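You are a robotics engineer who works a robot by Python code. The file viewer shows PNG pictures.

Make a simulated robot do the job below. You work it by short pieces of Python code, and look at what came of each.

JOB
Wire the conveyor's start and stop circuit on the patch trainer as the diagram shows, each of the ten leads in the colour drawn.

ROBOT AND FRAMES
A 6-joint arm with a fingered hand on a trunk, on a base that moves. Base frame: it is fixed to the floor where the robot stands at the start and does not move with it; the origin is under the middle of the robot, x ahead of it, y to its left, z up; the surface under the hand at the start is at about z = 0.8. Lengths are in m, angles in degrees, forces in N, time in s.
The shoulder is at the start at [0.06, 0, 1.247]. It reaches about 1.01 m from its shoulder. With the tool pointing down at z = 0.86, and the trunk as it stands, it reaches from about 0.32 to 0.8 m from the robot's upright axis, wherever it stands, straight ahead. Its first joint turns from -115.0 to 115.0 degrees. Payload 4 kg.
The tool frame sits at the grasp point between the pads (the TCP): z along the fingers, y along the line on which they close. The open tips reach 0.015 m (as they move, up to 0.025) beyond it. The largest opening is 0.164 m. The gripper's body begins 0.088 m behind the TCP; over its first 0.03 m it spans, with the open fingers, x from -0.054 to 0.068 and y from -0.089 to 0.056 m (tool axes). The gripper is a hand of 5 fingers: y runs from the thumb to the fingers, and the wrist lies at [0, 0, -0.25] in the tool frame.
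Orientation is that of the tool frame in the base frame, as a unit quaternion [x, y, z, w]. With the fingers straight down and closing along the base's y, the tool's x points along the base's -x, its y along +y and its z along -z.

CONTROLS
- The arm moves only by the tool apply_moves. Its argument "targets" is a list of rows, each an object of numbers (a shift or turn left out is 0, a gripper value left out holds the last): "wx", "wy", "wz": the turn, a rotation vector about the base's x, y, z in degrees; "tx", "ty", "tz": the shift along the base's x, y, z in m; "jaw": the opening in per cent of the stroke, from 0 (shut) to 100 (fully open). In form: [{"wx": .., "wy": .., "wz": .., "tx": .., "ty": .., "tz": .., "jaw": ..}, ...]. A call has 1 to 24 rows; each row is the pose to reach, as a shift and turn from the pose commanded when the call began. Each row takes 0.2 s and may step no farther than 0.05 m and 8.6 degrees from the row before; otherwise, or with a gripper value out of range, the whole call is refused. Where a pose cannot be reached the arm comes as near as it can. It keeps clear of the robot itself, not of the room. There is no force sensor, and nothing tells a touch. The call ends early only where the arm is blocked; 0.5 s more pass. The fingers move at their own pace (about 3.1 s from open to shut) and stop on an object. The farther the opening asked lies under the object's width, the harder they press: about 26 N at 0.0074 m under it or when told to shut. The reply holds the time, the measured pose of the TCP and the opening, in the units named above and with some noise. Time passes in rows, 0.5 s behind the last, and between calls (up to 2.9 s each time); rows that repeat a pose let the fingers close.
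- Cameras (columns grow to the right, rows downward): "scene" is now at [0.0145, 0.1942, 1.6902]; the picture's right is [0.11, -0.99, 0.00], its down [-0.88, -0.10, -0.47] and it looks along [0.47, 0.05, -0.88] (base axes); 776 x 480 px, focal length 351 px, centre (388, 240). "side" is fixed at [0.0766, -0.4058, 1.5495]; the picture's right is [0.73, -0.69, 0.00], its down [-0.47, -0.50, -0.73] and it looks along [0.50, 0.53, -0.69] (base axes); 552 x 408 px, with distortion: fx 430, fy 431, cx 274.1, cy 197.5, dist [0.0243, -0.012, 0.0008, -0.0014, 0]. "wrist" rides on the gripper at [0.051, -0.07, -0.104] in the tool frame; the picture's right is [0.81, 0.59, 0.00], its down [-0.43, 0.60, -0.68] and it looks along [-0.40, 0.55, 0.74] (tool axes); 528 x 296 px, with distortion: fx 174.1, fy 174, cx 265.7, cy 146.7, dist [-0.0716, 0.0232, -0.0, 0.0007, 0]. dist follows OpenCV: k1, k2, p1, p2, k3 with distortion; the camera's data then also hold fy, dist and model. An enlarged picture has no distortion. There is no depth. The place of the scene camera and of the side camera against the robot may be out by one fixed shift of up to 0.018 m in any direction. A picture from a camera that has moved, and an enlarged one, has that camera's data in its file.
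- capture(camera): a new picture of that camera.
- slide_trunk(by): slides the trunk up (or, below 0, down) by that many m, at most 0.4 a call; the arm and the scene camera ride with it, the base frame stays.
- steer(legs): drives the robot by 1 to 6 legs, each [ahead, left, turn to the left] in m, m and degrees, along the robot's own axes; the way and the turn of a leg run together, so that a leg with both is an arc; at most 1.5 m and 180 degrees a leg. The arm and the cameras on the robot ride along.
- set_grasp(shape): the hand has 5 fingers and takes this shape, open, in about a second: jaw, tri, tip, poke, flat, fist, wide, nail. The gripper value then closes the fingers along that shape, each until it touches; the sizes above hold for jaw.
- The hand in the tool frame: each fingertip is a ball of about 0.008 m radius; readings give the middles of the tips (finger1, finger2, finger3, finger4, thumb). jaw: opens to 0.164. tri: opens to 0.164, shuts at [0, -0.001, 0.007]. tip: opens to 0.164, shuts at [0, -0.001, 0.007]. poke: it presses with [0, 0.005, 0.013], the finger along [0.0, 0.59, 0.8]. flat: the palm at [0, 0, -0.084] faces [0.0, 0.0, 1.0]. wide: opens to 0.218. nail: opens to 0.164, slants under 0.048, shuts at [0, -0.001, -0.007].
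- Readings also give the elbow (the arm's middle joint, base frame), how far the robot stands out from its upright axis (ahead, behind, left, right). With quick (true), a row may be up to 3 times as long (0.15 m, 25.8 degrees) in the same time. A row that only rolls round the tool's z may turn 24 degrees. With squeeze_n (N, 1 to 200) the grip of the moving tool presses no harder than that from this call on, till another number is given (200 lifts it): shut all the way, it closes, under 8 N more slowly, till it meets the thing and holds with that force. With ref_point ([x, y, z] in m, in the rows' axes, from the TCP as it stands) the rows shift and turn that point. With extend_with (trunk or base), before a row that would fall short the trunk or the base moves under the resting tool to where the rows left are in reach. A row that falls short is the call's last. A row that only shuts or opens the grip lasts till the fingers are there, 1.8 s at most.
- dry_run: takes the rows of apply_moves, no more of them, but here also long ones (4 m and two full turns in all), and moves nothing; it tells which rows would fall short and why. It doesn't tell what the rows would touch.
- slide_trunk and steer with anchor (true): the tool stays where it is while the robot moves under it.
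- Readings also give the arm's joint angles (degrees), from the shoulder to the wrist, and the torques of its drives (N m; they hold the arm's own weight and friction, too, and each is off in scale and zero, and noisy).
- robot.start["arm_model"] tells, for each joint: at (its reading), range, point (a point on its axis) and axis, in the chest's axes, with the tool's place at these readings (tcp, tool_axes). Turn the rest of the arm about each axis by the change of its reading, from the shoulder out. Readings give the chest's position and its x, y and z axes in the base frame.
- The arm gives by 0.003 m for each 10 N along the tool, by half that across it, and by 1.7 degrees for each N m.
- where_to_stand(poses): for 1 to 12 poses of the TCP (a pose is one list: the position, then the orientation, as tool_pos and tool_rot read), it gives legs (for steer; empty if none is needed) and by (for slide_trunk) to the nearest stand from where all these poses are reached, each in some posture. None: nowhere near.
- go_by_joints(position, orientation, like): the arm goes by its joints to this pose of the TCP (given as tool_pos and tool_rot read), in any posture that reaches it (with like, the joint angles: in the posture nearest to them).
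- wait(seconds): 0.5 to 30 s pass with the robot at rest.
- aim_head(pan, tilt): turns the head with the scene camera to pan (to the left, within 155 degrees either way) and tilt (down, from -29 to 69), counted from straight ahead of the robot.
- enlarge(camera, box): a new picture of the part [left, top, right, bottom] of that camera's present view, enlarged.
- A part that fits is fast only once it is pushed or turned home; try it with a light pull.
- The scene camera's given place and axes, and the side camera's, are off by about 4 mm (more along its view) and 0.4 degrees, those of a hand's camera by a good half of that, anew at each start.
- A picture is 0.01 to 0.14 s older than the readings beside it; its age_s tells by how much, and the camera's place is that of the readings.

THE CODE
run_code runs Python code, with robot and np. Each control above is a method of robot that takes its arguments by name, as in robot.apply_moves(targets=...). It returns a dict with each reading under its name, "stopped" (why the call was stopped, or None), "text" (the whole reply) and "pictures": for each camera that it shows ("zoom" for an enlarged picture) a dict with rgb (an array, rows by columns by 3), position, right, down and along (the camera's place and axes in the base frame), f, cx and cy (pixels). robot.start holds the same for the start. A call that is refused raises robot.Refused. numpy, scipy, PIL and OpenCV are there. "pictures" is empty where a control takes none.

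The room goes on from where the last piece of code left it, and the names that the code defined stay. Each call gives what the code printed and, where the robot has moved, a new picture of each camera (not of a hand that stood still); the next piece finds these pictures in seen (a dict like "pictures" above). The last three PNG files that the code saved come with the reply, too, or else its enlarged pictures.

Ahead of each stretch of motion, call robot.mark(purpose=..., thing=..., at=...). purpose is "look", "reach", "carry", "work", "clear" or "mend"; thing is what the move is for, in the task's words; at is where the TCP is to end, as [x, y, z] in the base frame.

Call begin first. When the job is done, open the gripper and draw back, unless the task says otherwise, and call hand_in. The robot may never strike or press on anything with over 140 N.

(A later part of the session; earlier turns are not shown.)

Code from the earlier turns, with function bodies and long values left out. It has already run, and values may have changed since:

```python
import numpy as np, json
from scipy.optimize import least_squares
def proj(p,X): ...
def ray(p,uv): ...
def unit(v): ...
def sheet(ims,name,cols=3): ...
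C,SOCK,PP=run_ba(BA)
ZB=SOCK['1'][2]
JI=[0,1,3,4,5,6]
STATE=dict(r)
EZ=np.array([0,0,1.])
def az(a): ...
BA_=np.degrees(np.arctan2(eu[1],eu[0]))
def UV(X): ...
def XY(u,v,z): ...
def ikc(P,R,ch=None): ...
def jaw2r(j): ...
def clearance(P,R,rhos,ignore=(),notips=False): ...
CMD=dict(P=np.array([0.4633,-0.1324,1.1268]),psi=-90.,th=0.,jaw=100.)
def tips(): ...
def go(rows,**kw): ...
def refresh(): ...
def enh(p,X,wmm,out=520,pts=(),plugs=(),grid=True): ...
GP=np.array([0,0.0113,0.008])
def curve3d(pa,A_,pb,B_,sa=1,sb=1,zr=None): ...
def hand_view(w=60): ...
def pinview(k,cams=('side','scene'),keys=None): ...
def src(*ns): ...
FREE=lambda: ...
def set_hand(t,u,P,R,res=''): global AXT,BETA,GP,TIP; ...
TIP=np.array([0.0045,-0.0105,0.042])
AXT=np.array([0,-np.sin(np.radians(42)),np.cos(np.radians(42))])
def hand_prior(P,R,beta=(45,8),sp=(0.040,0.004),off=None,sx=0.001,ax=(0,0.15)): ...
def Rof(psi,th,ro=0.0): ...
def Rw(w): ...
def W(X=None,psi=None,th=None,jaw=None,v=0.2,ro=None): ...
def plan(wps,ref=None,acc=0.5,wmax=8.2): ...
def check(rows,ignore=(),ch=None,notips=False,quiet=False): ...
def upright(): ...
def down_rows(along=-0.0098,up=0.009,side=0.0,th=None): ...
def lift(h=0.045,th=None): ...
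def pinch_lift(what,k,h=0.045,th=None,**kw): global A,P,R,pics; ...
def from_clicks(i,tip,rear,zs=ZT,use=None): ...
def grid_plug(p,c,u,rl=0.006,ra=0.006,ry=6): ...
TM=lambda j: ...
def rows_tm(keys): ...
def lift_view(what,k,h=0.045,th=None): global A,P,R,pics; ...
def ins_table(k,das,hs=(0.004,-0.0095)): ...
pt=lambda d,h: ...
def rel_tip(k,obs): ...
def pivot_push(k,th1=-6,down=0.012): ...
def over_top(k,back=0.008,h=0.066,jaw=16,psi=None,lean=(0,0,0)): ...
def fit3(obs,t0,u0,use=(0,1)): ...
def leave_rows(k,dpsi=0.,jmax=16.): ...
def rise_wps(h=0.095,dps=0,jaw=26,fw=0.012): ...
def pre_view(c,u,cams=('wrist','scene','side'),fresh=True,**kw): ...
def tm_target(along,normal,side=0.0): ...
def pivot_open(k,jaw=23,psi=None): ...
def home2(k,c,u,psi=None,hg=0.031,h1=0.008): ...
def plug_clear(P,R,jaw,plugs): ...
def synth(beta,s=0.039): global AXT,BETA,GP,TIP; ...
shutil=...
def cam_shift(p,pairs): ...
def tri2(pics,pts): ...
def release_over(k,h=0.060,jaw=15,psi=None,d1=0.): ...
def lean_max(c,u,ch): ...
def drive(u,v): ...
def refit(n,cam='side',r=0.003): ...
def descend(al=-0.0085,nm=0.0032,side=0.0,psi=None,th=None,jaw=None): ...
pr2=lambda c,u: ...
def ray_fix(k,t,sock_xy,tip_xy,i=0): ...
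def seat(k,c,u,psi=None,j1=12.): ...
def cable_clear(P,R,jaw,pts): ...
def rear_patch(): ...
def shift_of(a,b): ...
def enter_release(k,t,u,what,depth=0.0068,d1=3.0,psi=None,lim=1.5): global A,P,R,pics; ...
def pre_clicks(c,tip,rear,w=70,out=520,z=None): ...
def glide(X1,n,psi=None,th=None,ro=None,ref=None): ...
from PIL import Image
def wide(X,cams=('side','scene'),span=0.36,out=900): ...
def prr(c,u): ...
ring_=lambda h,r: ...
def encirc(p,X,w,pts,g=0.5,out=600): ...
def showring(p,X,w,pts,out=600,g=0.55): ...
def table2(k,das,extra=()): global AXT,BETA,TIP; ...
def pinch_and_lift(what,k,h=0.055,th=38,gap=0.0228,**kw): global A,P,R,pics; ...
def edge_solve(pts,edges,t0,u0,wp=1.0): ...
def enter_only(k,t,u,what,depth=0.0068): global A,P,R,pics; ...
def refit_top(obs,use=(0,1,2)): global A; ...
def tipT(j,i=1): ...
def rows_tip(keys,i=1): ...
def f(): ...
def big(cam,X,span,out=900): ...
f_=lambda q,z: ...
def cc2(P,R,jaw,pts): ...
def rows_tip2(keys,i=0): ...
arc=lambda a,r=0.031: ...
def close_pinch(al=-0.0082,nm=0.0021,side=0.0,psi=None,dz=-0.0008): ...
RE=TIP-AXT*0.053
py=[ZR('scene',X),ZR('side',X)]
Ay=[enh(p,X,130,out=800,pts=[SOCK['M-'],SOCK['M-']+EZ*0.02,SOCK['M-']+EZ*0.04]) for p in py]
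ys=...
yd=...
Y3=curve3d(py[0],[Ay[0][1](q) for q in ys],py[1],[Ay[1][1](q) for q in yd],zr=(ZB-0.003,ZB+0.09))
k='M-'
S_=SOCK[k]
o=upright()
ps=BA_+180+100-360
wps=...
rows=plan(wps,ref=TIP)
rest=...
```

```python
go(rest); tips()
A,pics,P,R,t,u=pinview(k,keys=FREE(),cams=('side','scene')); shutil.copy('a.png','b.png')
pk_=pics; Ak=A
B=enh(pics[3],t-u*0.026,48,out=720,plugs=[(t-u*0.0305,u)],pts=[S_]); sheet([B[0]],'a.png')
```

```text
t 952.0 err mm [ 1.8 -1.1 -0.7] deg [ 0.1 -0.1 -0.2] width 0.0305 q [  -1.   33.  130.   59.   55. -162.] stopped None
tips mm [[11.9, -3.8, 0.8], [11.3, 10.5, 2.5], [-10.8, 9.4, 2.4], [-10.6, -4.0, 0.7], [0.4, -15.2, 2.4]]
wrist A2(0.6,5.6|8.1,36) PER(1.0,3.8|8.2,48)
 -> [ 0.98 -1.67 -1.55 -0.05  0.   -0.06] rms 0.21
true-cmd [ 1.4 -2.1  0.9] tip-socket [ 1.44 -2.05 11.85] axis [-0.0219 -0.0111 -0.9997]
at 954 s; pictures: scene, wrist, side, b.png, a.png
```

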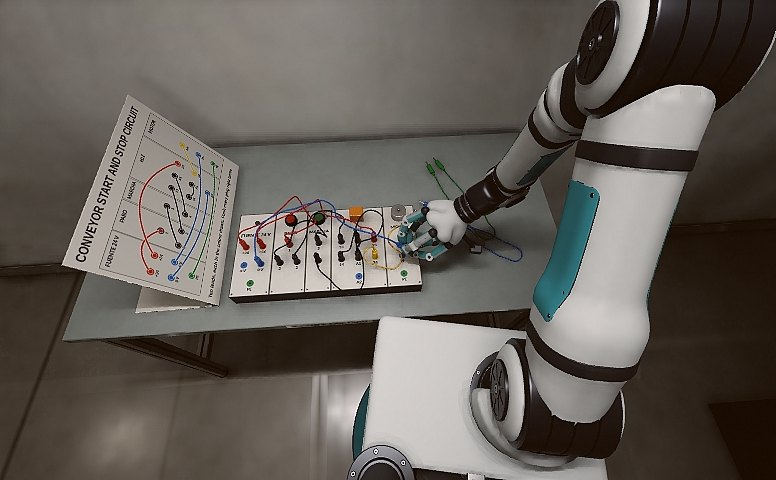

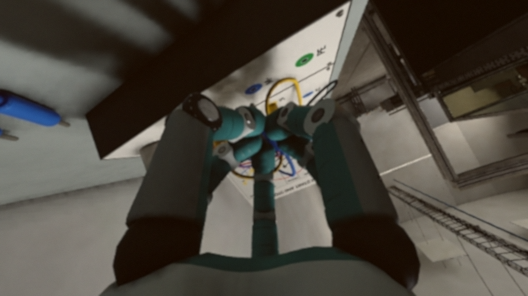

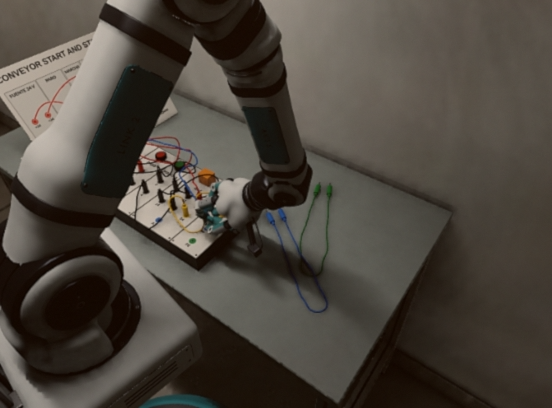

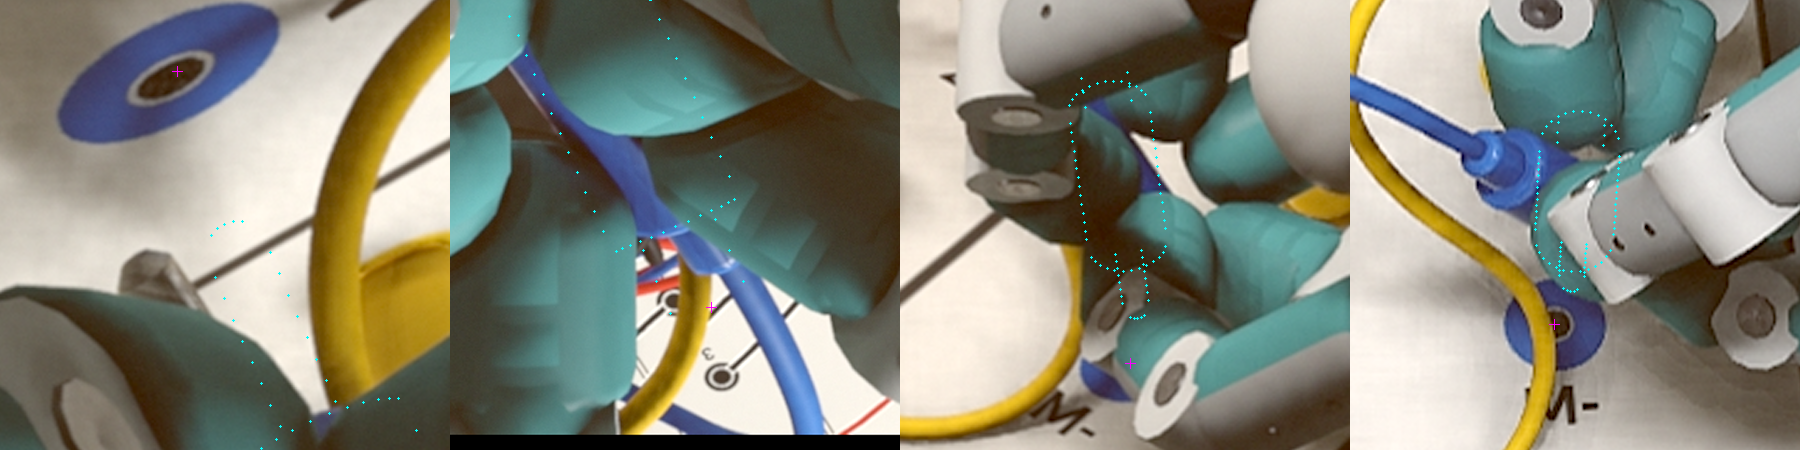

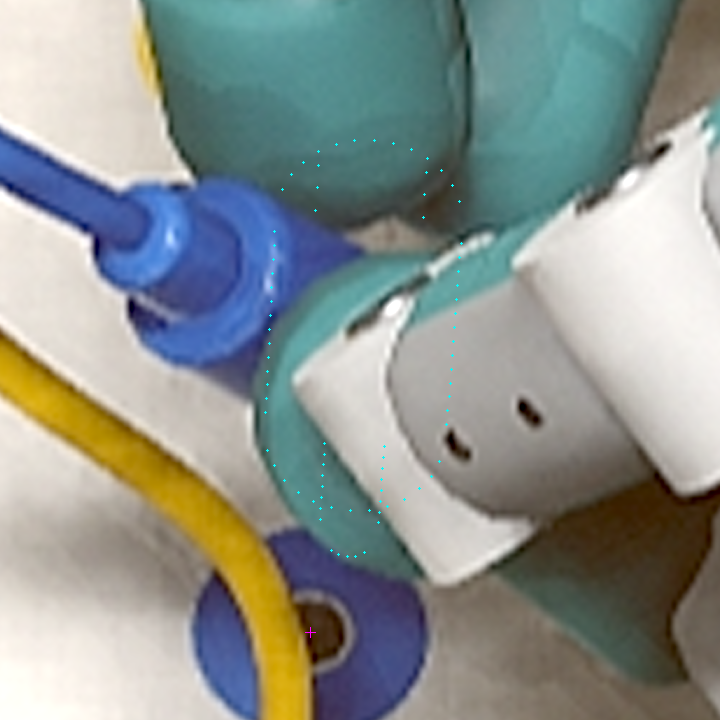

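```python
def edge_solve2(pts,edges,t0,u0,pin_edges=()):
    def f(x):
        t=t0+x[:3]*1e-3; u=unit(u0+np.array([x[3],x[4],0])*0.02); r=[]
        for p,q,s,w in pts:
            o_,d=ray(p,q); e=t-u*s-o_; e=(e-d*(e@d))*1e3; r+=list(e*w)
        for p,q in edges:
            o_,d=ray(p,q); n=unit(np.cross(d,u)); r.append((abs((t-o_)@n)*1e3-6-x[5]))
        for p,q in pin_edges:
            o_,d=ray(p,q); n=unit(np.cross(d,u)); r.append((abs((t-o_)@n)*1e3-2.05))
        r.append((x[5]-0.4)*0.7); r+=list(hand_prior(P,R,beta=(70,30),sx=0.002,sp=(0.0395,0.002))(t,u))
        return np.array(r)
    s=least_squares(f,np.zeros(6)); t=t0+s.x[:3]*1e-3; u=unit(u0+np.array([s.x[3],s.x[4],0])*0.02); set_hand(t,u,P,R,(round(s.x[5],2),np.round(s.fun,2))); print('tip-socket uv',np.round(UV(t-S_)*1e3,2),np.round(UV(u),3)); return t,u
sh=proj(pk_[3],S_)[0]-B[1]((311,633)); sw=proj(pk_[0],S_)[0]-Ak[0][1]((171,78))
u0=unit(-EZ+az(CMD['psi'])*0.45); t0=P+R@GP+u0*0.039
t,u=edge_solve2([(pk_[0],Ak[0][1]((142,256))+sw,0,1.0),(pk_[1],Ak[1][1]((272,272))+sw,0.053,0.3),(pk_[3],B[1]((139,234))+sh,0.053,0.8)],[(pk_[3],B[1](q)+sh) for q in ((250,187),(300,218),(352,249),(170,364),(250,398))],t0,u0)
c=t-u*0.0305
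A=[enh(pk_[0],t,30,out=450,plugs=[(c,u)],pts=[S_]),enh(pk_[1],t-u*0.04,44,out=450,plugs=[(c,u)],pts=[t-u*0.053]),enh(pk_[2],c,70,out=450,plugs=[(c,u)]),enh(pk_[3],c,60,out=450,plugs=[(c,u)],pts=[t-u*0.053])]; sheet([a[0] for a in A],'a.png',4)
```

```text
tip [  3.  -23.2  18.4] axis [ 0.059 -0.986  0.154] beta 81.1 pinch from tip 35.3 off axis 10.6 thumb behind tip 10.5 (np.float64(0.16), array([ 0.01,  0.04,  0.12, -0.43, -0.01, -0.62,  0.08, -0.09,  0.04,  0.01, -0.06, -0.06,  0.33, -0.33, -0.17, -0.06,  0.59,  0.08, -0.42,  0.07]))
tip-socket uv [  3.51 -16.04  15.93] [ 0.054 -0.552 -0.832]
at 954 s; pictures: a.png
```

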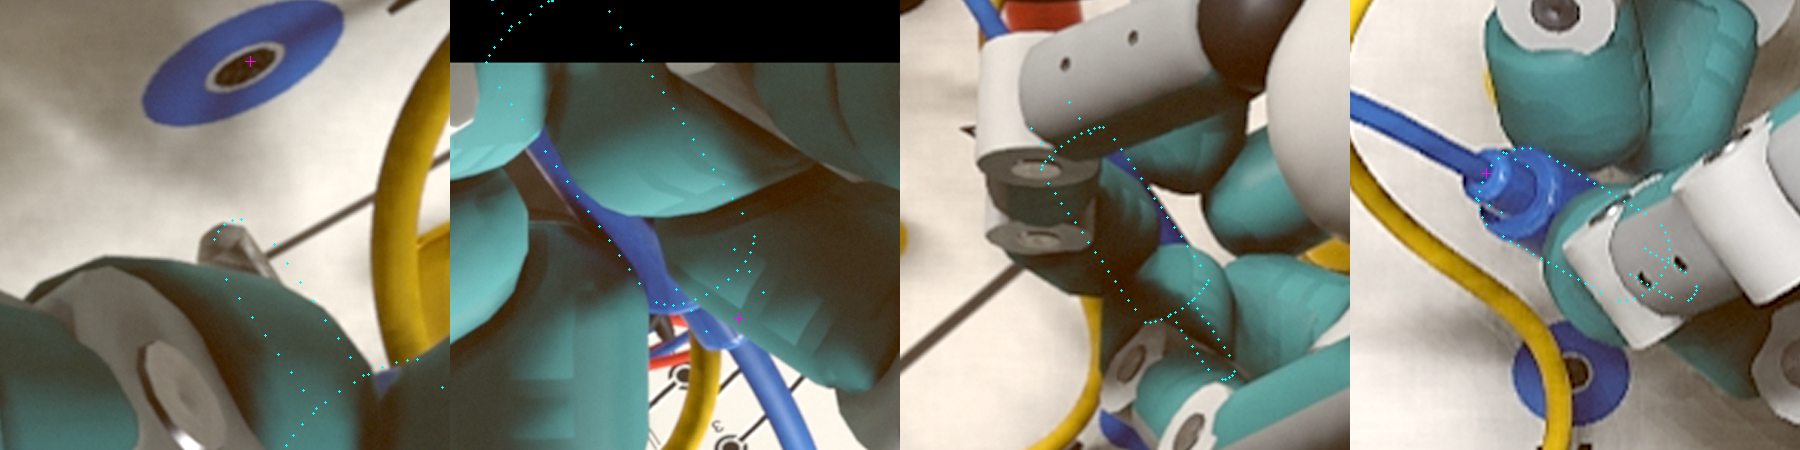

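```python
E=[enh(pk_[0],t,16,out=480),enh(pk_[1],t-u*0.04,30,out=720),enh(pk_[2],c,40,out=720)]
sheet([e[0] for e in E],'a.png')
im=Image.open('a.png'); print(im.size); im.resize((im.size[0]*8//9,im.size[1]*8//9),Image.LANCZOS).save('a.png')
```

```text
(2160, 720)
at 954 s; pictures: a.png
```

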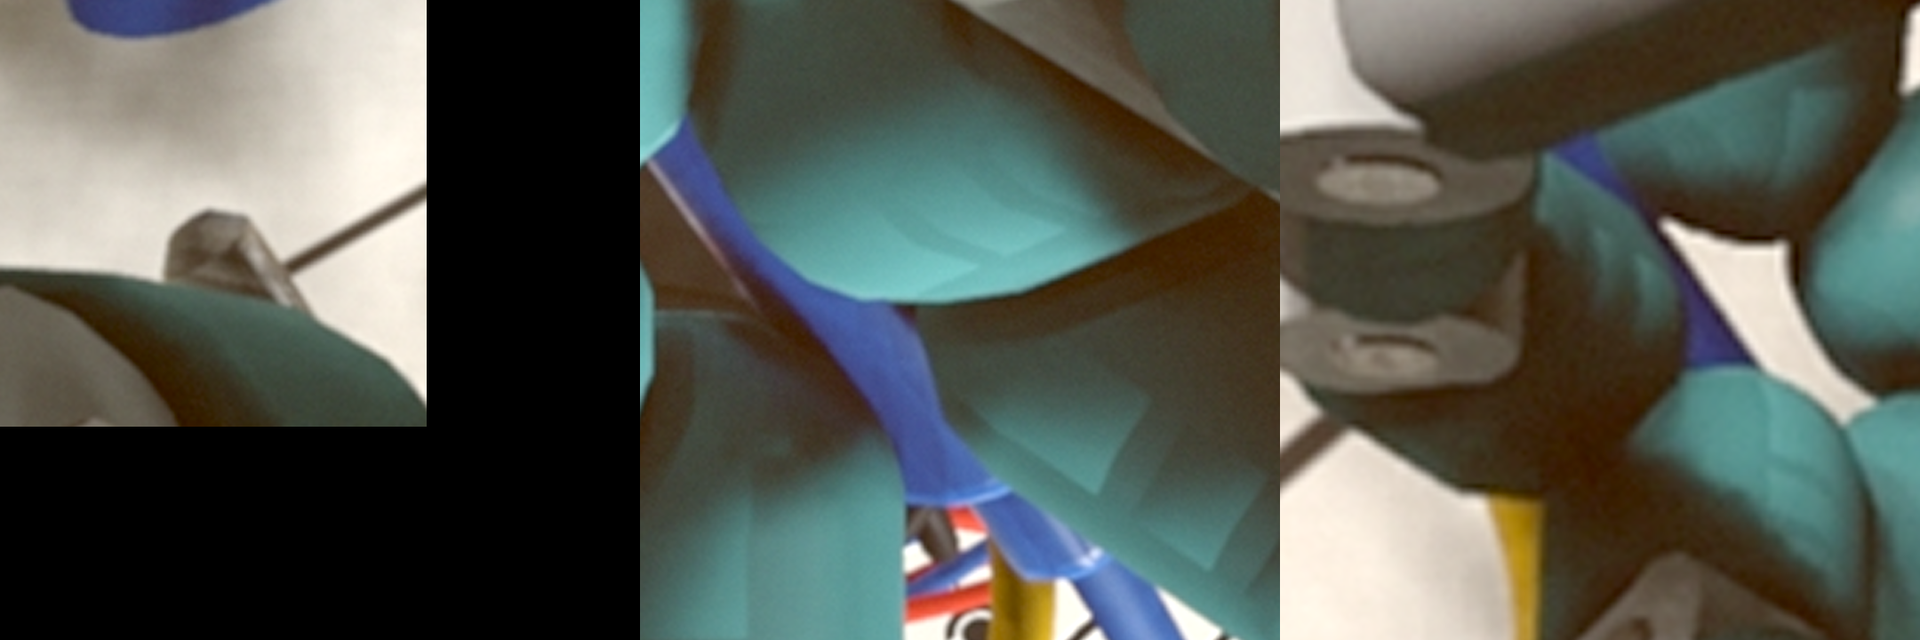

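```python
k9=9/8
def fitx(edges,rims,pts,t0,u0,prior=None):
    def f(x):
        t=t0+x[:3]*1e-3; u=unit(u0+np.array([x[3],x[4],0])*0.02); r=[]
        for p,q,rad,w in edges:
            o_,d=ray(p,q); n=unit(np.cross(d,u)); r.append((abs((t-o_)@n)*1e3-rad)*w)
        for p,q,s,rad,w in rims:
            o_,d=ray(p,q); a=np.radians(np.arange(0,360,2)); e1=unit(np.cross(u,[1,0,0])); e2=np.cross(u,e1); Q=t-u*s+rad*1e-3*(np.outer(np.cos(a),e1)+np.outer(np.sin(a),e2))
            Q=Q[(Q-(t-u*s))@d<0]; r.append(np.linalg.norm(np.cross(Q-o_,d),axis=1).min()*1e3*w)
        for p,q,s,w in pts:
            o_,d=ray(p,q); e=t-u*s-o_; r+=list((e-d*(e@d))*1e3*w)
        if prior: r+=list(prior(t,u))
        return np.array(r)
    s=least_squares(f,np.zeros(5),diff_step=None,x_scale=1.0); t=t0+s.x[:3]*1e-3; u=unit(u0+np.array([s.x[3],s.x[4],0])*0.02); set_hand(t,u,P,R,np.round(s.fun,2)); print('tip-socket uv',np.round(UV(t-S_)*1e3,2),np.round(UV(u),3),'sd',np.round(np.sqrt(np.diag(np.linalg.pinv(s.jac.T@s.jac)))[:3]*0.25,2)); return t,u
e0=lambda x,y:E[0][1]((x*k9,y*k9))+sw; e1=lambda x,y:E[1][1](((x-640)*k9,y*k9))+sw; e2=lambda x,y:E[2][1](((x-1280)*k9,y*k9)); e3=lambda x,y:B[1]((x,y))+sh
edges=[(pk_[1],e1(652,168),6.1,1),(pk_[1],e1(750,305),6.1,1),(pk_[1],e1(975,508),3.6,1),(pk_[1],e1(1020,570),3.6,1),(pk_[0],e0(258,232),2.05,1.5),(pk_[0],e0(308,310),2.05,1.5)]
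edges+=[(pk_[2],e2(*q),6.2,0.6) for q in ((1590,132),(1662,224),(1755,365))]+[(pk_[3],e3(*q),6.3,0.7) for q in ((250,187),(300,218),(352,249),(170,364),(250,398))]
rims=[(pk_[1],e1(*q),0.045,6,0.6) for q in ((915,499),(960,500),(1005,489))]+[(pk_[1],e1(*q),0.053,3.5,0.6) for q in ((1035,579),(1075,574),(1105,557))]
t,u=fitx(edges,rims,[(pk_[0],e0(213,256),0.002,1.5),(pk_[3],e3(139,234),0.053,0.7)],t,u)
T=np.array(STATE['fingertips']); print('tips to axis',[round(np.linalg.norm(np.cross(TIP-x,AXT))*1e3,1) for x in T],'along',[round((TIP-x)@AXT*1e3,1) for x in T])
c=t-u*0.0305
A=[enh(pk_[0],t,30,out=450,plugs=[(c,u)],pts=[S_]),enh(pk_[1],t-u*0.04,44,out=450,plugs=[(c,u)],pts=[t-u*0.053]),enh(pk_[2],c,70,out=450,plugs=[(c,u)]),enh(pk_[3],c,60,out=450,plugs=[(c,u)],pts=[t-u*0.053])]; sheet([a[0] for a in A],'a.png',4)
```

```text
tip [  1.7 -23.   20.3] axis [ 0.041 -0.981  0.192] beta 78.9 pinch from tip 35.8 off axis 11.2 thumb behind tip 11.2 [ 0.42  0.47 -0.07 -0.11  0.09 -0.07 -0.27  0.06  0.02 -0.21 -0.17 -0.07  0.23 -0.36  0.17  0.32  0.5   0.04  0.1   0.1   0.2   0.14  0.41  0.28 -0.11  0.14]
tip-socket uv [  4.58 -14.31  14.79] [ 0.067 -0.518 -0.853] sd [0.11 0.91 0.39]
tips to axis [np.float64(19.0), np.float64(15.7), np.float64(15.8), np.float64(19.3), np.float64(16.1)] along [np.float64(22.2), np.float64(35.9), np.float64(35.7), np.float64(22.9), np.float64(11.2)]
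at 954 s; pictures: a.png
```

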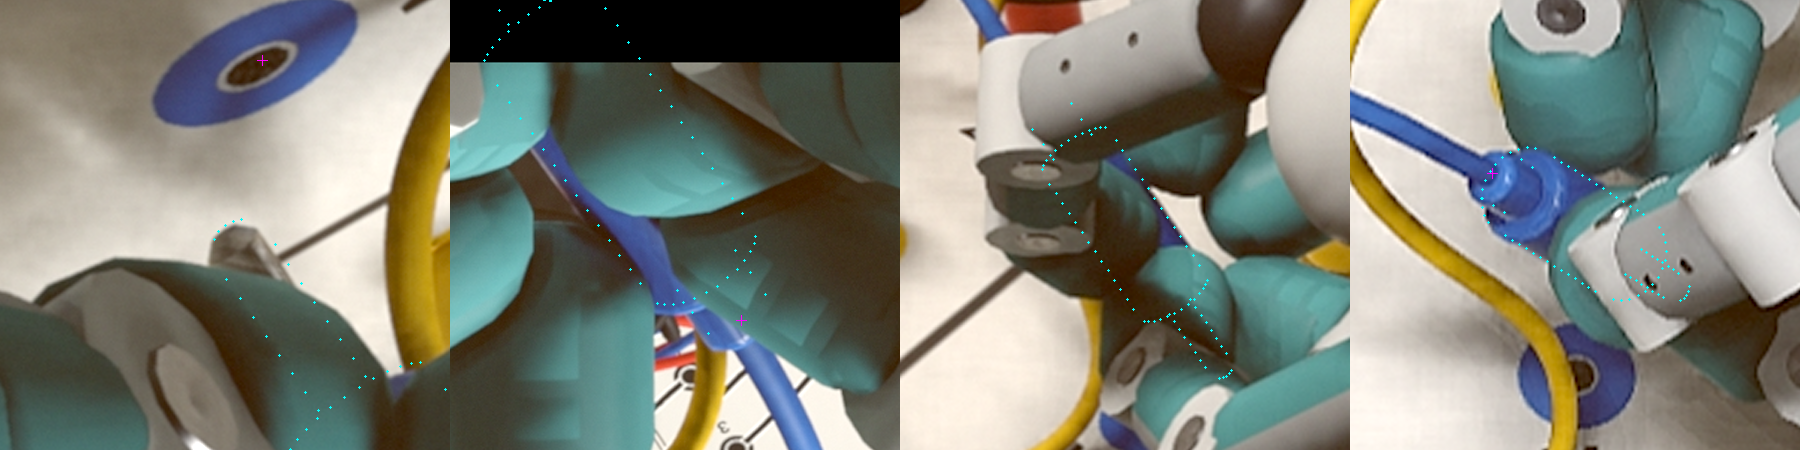

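```python
yel=[XY(a*1e-3,b*1e-3,ZB+h*1e-3) for a,b,h in ((474,91,37),(472,94,60),(464,105,70),(453,117,71),(442,123,68),(434,123,55),(430,115,41),(427,104,29),(424,96,18),(417,94,9),(406,97,4),(397,106,3),(390,118,7),(389,131,16),(392,155,35),(405,175,52),(422,168,58),(427,157,40))]
res=[]
for uu_ in (0.375,0.385,0.395,0.405,0.415,0.425):
  for vv in (0.068,0.074):
    for hd in (-140,-125,-110,-95,-80):
        for th in (26,32):
            R_=Rof(hd+BA_,th); d_=az(hd+BA_); Xp=XY(uu_,vv,ZB+0.009); Pm=Xp-R_@TM(23); q=ikc(Pm,R_)
            cl=clearance(Pm,R_,[jaw2r(23)]*5,ignore=('table','board'))[0]; cy=cc2(Pm,R_,23,yel); cen=UV(Xp+d_*0.008)
            res.append((min(cl[0]-3,cy[0]),uu_,vv,hd,th,float(cl[0]),cl[1],cy,np.round(cen[:2],3).tolist(),None if q is None else np.round(q[3:]).astype(int).tolist()))
res.sort(key=lambda r:-r[0])
for r in res[:30]: print(r)
```

```text
(13.0, 0.375, 0.068, -80, 26, 29.2, 'plug 24', (13.0, 'f3'), [0.376, 0.06], [138, -41, 37, -27])
(10.7, 0.375, 0.068, -80, 32, 26.4, 'plug 24', (10.7, 'f3'), [0.376, 0.06], [136, -43, 43, -22])
(10.5, 0.375, 0.074, -80, 26, 24.4, 'plug 24', (10.5, 'f3'), [0.376, 0.066], [138, -40, 37, -27])
(10.2, 0.385, 0.068, -125, 26, 19.1, 'plug M+', (10.2, 'f2'), [0.38, 0.061], [128, -16, 47, -14])
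(10.0, 0.385, 0.068, -140, 26, 22.6, 'plug M+', (10.0, 'f2'), [0.379, 0.063], [126, -9, 49, -8])
(9.5, 0.375, 0.068, -140, 26, 31.0, 'plug M+', (9.5, 'f2'), [0.369, 0.063], [128, -9, 48, -8])
(9.5, 0.395, 0.068, -140, 26, 15.0, 'plug M+', (9.5, 'f2'), [0.389, 0.063], [125, -9, 50, -9])
(8.7, 0.375, 0.068, -125, 26, 28.6, 'plug M+', (8.7, 'f3'), [0.37, 0.061], [130, -16, 47, -13])
(8.2, 0.395, 0.074, -140, 26, 11.5, 'plug M+', (8.2, 'f2'), [0.389, 0.069], [124, -9, 50, -8])
(7.3, 0.375, 0.074, -80, 32, 21.7, 'plug 24', (7.3, 'f3'), [0.376, 0.066], [135, -42, 43, -22])
(6.8, 0.395, 0.068, -125, 26, 10.0, 'plug M+', (6.8, 'f3'), [0.39, 0.061], [126, -16, 48, -15])
(6.6, 0.385, 0.068, -80, 32, 21.6, 'plug 24', (6.6, 'f3'), [0.386, 0.06], [135, -43, 43, -23])
(6.5, 0.385, 0.074, -125, 26, 18.4, 'plug M+', (6.5, 'f3'), [0.38, 0.067], [127, -15, 48, -14])
(6.3, 0.385, 0.068, -140, 32, 18.7, 'plug M+', (6.3, 'f2'), [0.379, 0.063], [122, -9, 56, -7])
(6.3, 0.385, 0.074, -140, 26, 19.7, 'plug M+', (6.3, 'f2'), [0.379, 0.069], [126, -9, 49, -8])
(5.9, 0.375, 0.074, -140, 26, 28.6, 'plug M+', (5.9, 'f2'), [0.369, 0.069], [128, -8, 49, -7])
(5.6, 0.385, 0.074, -80, 26, 19.4, 'plug 24', (5.6, 'f3'), [0.386, 0.066], [136, -40, 38, -28])
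(4.9, 0.395, 0.068, -140, 32, 10.8, 'plug M+', (4.9, 'f2'), [0.389, 0.063], [120, -10, 57, -8])
(4.8, 0.385, 0.068, -125, 32, 16.1, 'plug M+', (4.8, 'f2'), [0.38, 0.061], [124, -17, 54, -12])
(4.8, 0.385, 0.068, -80, 26, 24.8, 'plug 24', (4.8, 'f3'), [0.386, 0.06], [137, -41, 37, -28])
(4.6, 0.375, 0.068, -125, 32, 25.9, 'plug M+', (4.6, 'f3'), [0.37, 0.061], [125, -16, 53, -12])
(4.5, 0.375, 0.068, -140, 32, 27.5, 'plug M+', (4.5, 'f2'), [0.369, 0.063], [123, -9, 55, -7])
(4.3, 0.385, 0.074, -80, 32, 16.2, 'plug 24', (4.3, 'f3'), [0.386, 0.066], [134, -42, 43, -23])
(3.8, 0.375, 0.074, -125, 26, 28.0, 'plug M+', (3.8, 'f3'), [0.37, 0.067], [129, -15, 47, -13])
(3.3, 0.375, 0.074, -95, 32, 23.1, 'plug 24', (3.3, 'f3'), [0.374, 0.066], [131, -32, 47, -20])
(3.2, 0.395, 0.068, -110, 26, 14.9, 'plug M+', (3.2, 'f3'), [0.392, 0.06], [129, -24, 45, -20])
(2.8, 0.385, 0.074, -140, 32, 16.0, 'plug M+', (2.8, 'f2'), [0.379, 0.069], [121, -9, 56, -7])
(2.7, 0.395, 0.074, -125, 26, 9.0, 'plug M+', (2.7, 'f3'), [0.39, 0.067], [126, -16, 48, -14])
(2.5, 0.375, 0.074, -95, 26, 26.6, 'plug 24', (2.5, 'f3'), [0.374, 0.066], [134, -31, 41, -23])
(1.9, 0.375, 0.068, -95, 26, 32.2, 'plug 24', (1.9, 'f3'), [0.374, 0.06], [135, -32, 41, -23])
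at 954 s; pictures: none, as the robot has not moved
```

```python
import inspect, types
fns=[n for n,v in globals().items() if isinstance(v,types.FunctionType)]
print(len(fns)); print(fns)
print(CMD)
print('TIP',TIP,UV(TIP),'AXT',AXT,'GP',GP)
```

```text
207
['save', 'least_squares', 'Z', 'camR', 'proj', 'ray', 'onz', 'tri', 'ring_center', 'zoom_at', 'unit', 'perp', 'plug_sil', 'plug_pts', 'plug_edges', 'fit_plug', 'overlay', 'sheet', 'guess', 'Rq', 'cal', 'run_ba', 'fing', 'rodr', 'chest', 'fk', 'ik', 'margin', 'az', 'R_pick', 'R_ins', 'UV', 'XY', 'ikw', 'stance', 'ikc', 'score', 'pk', 'ins', 'show', 'jaw2r', 'r2jaw', 'DIST', 'finger_pts', 'hand_spheres', 'boxd', 'cyld', 'env_dist', 'clearance', 'Rof', 'pinch_now', 'W', 'plan', 'check', 'rel_rows', 'upd', 'tool', 'report', 'tips', 'go', 'mark', 'resync', 'cz', 'refresh', 'ZC', 'totool', 'fit_socket', 'survey', 'addsurvey', 'socks', 'run_ba2', 'adopt', 'balls', 'look_hand', 'uncrop', 'tool_from', 'hand_spheres_T', 'blockers', 'feas', 'lru_cache', 'register', 'ZR', 'near', 'enh', 'solve_plug', 'tool_reg', 'pinview', 'seatview', 'topview', 'curve3d', 'T2', 'hang_measure', 'true_tool', 'locate', 'grasp_pt', 'psi_near', 'pre_view', 'hand_view', 'inhand', 'da_table', 'inhand2', 'stand_up', 'push_home', 'insertion_poses', 'clear_map', 'evalorder', 'f', 'src', 'rng_str', 'ins_ok', 'pick_q', 'best_order', 'ins_clear', 'leave', 'seat_check', 'ride', 'FREE', 'reach_wps', 'body_score', 'close_rows', 'held', 'lift', 'inhand3', 'set_hand', 'hand_prior', 'ring', 'enh_pts', 'pr', 'aim', 'pin_auto', 'enter', 'stand_view', 'prz', 'lay_wps', 'rel_tips', 'pre3', 'ins_clear2', 'push_rows', 'locate_ms', 'leave_rows', 'then', 'over', 'down_rows', 'pinch_lift', 'pin_clicks', 'Rw', 'upright', 'held_depth', 'release_over', 'home_rows', 'maxlean',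 'rise_wps', 'from_clicks', 'grid_plug', 'TM', 'rows_tm', 'tm_target', 'lift_view', 'ins_table', 'pt', 'rel_tip', 'pivot_push', 'over_top', 'fit3', 'pivot_open', 'home2', 'plug_clear', 'synth', 'cam_shift', 'tri2', 'lean_max', 'drive', 'refit', 'descend', 'close_pinch', 'pr2', 'ray_fix', 'seat', 'cable_clear', 'rear_patch', 'shift_of', 'enter_release', 'pre_clicks', 'pinch_and_lift', 'glide', 'wide', 'prr', 'ring_', 'encirc', 'showring', 'table2', 'edge_solve', 'enter_only', 'refit_top', 'tipT', 'rows_tip', 'big', 'f_', 'cc2', 'rows_tip2', 'arc', 'edge_solve2', 'fitx', 'e0', 'e1', 'e2', 'e3']
{'P': array([0.4101, 0.1563, 0.8871]), 'psi': np.float64(-69.63990356411352), 'th': np.float64(-47.5), 'jaw': 5.0, 'ro': np.float64(1.3632067891021824)}
TIP [ 0.0017 -0.023   0.0203] [-0.0025 -0.023   0.0203] AXT [ 0.0414 -0.9805  0.1919] GP [0.0002 0.011  0.0079]
at 954 s; pictures: none, as the robot has not moved
```

```python
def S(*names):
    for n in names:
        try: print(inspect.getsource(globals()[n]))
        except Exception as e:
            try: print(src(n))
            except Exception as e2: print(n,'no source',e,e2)
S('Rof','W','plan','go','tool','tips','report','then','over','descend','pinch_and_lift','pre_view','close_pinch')
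```

```text
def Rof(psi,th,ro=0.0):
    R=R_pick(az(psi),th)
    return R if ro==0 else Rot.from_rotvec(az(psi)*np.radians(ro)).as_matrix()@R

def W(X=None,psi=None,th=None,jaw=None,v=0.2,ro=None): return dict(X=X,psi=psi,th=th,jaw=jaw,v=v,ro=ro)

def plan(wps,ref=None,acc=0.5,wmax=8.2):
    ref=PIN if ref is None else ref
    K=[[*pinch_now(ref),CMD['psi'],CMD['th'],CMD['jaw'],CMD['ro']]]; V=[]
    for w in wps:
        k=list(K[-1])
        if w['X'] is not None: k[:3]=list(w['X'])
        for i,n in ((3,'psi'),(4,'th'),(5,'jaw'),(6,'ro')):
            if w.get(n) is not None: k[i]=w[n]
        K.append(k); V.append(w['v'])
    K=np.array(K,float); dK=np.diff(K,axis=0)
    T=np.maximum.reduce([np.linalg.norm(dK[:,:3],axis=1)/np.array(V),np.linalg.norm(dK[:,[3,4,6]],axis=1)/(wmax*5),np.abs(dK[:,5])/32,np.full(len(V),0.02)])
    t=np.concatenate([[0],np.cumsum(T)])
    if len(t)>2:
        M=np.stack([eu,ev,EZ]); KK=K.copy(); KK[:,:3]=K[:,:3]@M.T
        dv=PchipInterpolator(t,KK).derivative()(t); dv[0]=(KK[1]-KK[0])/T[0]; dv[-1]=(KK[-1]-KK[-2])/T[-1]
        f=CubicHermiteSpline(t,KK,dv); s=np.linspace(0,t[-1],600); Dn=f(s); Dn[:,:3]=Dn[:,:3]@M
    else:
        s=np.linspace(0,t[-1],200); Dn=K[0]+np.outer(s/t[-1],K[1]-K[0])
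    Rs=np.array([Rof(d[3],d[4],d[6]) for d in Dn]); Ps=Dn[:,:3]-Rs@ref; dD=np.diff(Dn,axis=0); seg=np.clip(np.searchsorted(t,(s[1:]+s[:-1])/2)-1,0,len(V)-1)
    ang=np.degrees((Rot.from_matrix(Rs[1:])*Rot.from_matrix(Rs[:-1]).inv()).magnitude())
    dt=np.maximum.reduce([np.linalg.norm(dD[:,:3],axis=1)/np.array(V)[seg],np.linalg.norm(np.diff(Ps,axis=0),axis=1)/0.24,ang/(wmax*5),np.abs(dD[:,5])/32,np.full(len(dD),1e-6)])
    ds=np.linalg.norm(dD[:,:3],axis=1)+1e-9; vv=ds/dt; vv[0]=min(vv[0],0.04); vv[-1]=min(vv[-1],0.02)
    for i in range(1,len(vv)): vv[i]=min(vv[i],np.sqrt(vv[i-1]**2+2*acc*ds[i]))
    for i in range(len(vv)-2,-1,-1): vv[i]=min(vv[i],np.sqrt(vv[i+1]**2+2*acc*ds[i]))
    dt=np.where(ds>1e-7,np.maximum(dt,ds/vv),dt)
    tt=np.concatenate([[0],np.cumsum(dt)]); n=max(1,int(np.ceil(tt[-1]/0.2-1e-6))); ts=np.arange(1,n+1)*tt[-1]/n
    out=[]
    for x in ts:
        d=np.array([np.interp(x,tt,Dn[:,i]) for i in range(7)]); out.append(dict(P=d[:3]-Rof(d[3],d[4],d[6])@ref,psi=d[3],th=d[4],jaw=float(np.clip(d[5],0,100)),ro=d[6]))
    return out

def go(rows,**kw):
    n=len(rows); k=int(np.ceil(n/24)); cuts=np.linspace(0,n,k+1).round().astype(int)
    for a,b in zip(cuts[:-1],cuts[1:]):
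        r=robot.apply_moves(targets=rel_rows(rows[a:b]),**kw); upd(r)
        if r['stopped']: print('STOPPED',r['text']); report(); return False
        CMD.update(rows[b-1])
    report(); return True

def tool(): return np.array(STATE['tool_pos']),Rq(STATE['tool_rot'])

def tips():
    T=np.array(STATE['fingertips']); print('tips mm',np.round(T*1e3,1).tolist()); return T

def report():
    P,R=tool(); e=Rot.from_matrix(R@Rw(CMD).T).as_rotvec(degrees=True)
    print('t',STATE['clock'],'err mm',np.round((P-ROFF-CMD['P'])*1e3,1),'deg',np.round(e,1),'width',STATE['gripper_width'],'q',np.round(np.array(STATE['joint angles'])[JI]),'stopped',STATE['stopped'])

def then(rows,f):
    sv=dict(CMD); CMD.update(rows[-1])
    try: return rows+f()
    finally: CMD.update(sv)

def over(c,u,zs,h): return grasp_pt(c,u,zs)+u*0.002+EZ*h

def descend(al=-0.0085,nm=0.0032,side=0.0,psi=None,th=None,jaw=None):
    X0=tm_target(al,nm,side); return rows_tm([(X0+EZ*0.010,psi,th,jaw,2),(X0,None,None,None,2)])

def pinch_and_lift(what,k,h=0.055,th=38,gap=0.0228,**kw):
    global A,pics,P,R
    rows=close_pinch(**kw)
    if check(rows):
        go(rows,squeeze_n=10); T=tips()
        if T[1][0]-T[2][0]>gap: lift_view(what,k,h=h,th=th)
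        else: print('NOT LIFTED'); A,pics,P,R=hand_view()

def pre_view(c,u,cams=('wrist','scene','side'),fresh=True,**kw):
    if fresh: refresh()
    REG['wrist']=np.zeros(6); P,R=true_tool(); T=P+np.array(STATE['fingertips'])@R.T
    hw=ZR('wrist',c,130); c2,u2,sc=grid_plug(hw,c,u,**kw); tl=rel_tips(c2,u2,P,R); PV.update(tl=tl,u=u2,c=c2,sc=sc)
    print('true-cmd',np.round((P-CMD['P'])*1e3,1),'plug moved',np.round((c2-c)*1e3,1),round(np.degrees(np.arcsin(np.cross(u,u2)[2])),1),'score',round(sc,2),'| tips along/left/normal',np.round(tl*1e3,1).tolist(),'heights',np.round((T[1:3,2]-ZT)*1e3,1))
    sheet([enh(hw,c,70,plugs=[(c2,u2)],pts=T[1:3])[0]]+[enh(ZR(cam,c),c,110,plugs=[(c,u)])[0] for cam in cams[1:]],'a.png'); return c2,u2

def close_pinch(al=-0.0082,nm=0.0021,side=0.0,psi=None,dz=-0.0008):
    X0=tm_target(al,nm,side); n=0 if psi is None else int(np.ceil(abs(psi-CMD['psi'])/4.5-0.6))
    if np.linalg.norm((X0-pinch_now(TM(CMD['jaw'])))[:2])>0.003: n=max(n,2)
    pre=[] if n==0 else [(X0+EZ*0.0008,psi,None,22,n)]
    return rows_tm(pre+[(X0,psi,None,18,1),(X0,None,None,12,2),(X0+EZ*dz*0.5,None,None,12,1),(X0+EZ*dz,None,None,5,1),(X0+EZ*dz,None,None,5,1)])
at 954 s; pictures: none, as the robot has not moved
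```

```python
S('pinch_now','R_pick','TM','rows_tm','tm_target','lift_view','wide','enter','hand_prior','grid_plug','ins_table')
wide(XY(0.43,0.12,ZB),span=0.35)
A,pics,P,R=hand_view()
print(tips())
```

```text
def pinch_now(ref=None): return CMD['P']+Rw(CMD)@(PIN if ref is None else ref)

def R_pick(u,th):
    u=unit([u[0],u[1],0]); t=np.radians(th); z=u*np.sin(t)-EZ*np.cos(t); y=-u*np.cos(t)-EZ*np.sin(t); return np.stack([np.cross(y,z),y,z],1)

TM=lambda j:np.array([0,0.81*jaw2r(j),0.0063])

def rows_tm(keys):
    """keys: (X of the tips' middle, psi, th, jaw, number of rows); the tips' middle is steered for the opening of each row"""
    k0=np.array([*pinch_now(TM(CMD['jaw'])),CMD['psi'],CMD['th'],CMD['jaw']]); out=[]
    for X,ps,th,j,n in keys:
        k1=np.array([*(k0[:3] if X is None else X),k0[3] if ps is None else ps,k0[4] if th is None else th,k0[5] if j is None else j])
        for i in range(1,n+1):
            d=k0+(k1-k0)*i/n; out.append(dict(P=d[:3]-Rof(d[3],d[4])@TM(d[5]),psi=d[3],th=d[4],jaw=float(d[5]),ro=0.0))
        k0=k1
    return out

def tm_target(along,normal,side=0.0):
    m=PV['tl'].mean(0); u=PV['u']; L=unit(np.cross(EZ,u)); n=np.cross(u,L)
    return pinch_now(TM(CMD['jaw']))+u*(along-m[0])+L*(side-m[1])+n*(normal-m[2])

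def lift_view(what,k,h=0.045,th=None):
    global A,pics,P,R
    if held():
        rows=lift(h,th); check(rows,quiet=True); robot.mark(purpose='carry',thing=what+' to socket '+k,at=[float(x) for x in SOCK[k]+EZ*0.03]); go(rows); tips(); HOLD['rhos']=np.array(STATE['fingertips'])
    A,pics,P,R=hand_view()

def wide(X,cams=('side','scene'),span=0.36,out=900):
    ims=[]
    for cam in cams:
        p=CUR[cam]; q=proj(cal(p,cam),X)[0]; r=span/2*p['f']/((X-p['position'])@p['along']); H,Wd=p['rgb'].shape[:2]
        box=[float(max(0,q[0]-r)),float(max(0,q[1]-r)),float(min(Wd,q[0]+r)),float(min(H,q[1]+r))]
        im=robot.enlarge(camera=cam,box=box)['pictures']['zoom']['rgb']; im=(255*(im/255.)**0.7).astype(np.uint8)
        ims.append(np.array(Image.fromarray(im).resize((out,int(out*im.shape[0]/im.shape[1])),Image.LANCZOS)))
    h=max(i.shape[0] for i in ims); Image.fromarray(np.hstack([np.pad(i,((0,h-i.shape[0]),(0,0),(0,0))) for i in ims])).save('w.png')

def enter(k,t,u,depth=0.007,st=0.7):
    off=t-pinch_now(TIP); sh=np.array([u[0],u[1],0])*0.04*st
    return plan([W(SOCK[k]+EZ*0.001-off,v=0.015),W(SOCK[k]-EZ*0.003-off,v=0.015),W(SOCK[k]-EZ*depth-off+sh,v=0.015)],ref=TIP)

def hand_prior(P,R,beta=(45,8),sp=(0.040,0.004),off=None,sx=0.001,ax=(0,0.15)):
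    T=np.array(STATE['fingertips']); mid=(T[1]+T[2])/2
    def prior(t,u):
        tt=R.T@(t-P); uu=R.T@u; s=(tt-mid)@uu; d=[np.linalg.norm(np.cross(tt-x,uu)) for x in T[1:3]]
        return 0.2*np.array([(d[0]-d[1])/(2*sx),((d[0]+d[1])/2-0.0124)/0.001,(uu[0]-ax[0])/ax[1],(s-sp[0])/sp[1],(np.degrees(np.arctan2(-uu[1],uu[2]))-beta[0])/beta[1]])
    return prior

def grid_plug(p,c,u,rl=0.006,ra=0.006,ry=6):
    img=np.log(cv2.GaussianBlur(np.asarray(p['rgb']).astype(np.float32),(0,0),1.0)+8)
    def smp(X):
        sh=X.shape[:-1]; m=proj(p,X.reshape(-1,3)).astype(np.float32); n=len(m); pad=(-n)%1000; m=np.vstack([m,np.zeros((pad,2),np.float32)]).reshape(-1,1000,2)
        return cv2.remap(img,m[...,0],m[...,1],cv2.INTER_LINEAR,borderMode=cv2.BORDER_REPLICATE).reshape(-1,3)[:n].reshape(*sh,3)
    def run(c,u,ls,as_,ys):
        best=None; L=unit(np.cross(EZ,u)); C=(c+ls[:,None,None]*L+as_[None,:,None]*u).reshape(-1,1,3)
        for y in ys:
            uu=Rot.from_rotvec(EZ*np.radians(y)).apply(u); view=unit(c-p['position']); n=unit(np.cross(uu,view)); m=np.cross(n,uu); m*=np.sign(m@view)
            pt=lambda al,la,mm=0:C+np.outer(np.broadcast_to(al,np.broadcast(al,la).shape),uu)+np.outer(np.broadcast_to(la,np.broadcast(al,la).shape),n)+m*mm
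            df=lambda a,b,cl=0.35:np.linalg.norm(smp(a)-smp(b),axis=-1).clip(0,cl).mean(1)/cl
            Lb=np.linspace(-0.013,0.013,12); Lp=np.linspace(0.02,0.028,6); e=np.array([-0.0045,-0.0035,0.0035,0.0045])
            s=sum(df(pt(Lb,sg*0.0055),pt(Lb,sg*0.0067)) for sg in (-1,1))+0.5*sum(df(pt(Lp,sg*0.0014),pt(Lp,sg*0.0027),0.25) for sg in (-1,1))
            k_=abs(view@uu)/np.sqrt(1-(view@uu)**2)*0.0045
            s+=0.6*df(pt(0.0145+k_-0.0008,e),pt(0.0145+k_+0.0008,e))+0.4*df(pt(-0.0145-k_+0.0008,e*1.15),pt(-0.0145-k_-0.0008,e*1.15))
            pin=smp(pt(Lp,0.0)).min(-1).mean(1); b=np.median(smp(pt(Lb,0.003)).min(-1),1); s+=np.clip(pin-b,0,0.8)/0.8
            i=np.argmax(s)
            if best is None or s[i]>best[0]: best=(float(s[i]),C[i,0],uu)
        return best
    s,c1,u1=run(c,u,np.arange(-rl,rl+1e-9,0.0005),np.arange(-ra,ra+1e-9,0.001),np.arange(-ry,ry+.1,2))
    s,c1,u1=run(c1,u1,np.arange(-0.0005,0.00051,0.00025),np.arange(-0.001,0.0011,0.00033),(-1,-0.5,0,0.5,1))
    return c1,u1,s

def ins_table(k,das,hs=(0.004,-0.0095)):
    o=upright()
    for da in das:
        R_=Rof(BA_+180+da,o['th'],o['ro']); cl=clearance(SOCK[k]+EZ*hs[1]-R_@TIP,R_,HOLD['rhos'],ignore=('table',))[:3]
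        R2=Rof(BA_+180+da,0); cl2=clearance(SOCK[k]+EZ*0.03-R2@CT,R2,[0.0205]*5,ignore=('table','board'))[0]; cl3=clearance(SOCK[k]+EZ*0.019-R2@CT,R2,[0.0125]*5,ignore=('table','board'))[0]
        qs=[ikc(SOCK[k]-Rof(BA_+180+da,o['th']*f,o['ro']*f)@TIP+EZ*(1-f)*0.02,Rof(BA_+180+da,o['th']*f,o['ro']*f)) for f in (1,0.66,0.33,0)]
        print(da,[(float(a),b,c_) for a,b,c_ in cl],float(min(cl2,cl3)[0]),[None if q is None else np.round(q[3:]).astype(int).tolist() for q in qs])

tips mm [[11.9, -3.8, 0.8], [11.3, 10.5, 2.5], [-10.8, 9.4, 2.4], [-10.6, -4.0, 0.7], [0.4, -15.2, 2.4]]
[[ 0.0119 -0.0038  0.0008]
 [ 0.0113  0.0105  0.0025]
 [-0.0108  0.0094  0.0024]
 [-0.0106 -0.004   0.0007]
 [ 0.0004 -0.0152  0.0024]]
at 958 s; pictures: w.png, a.png
```

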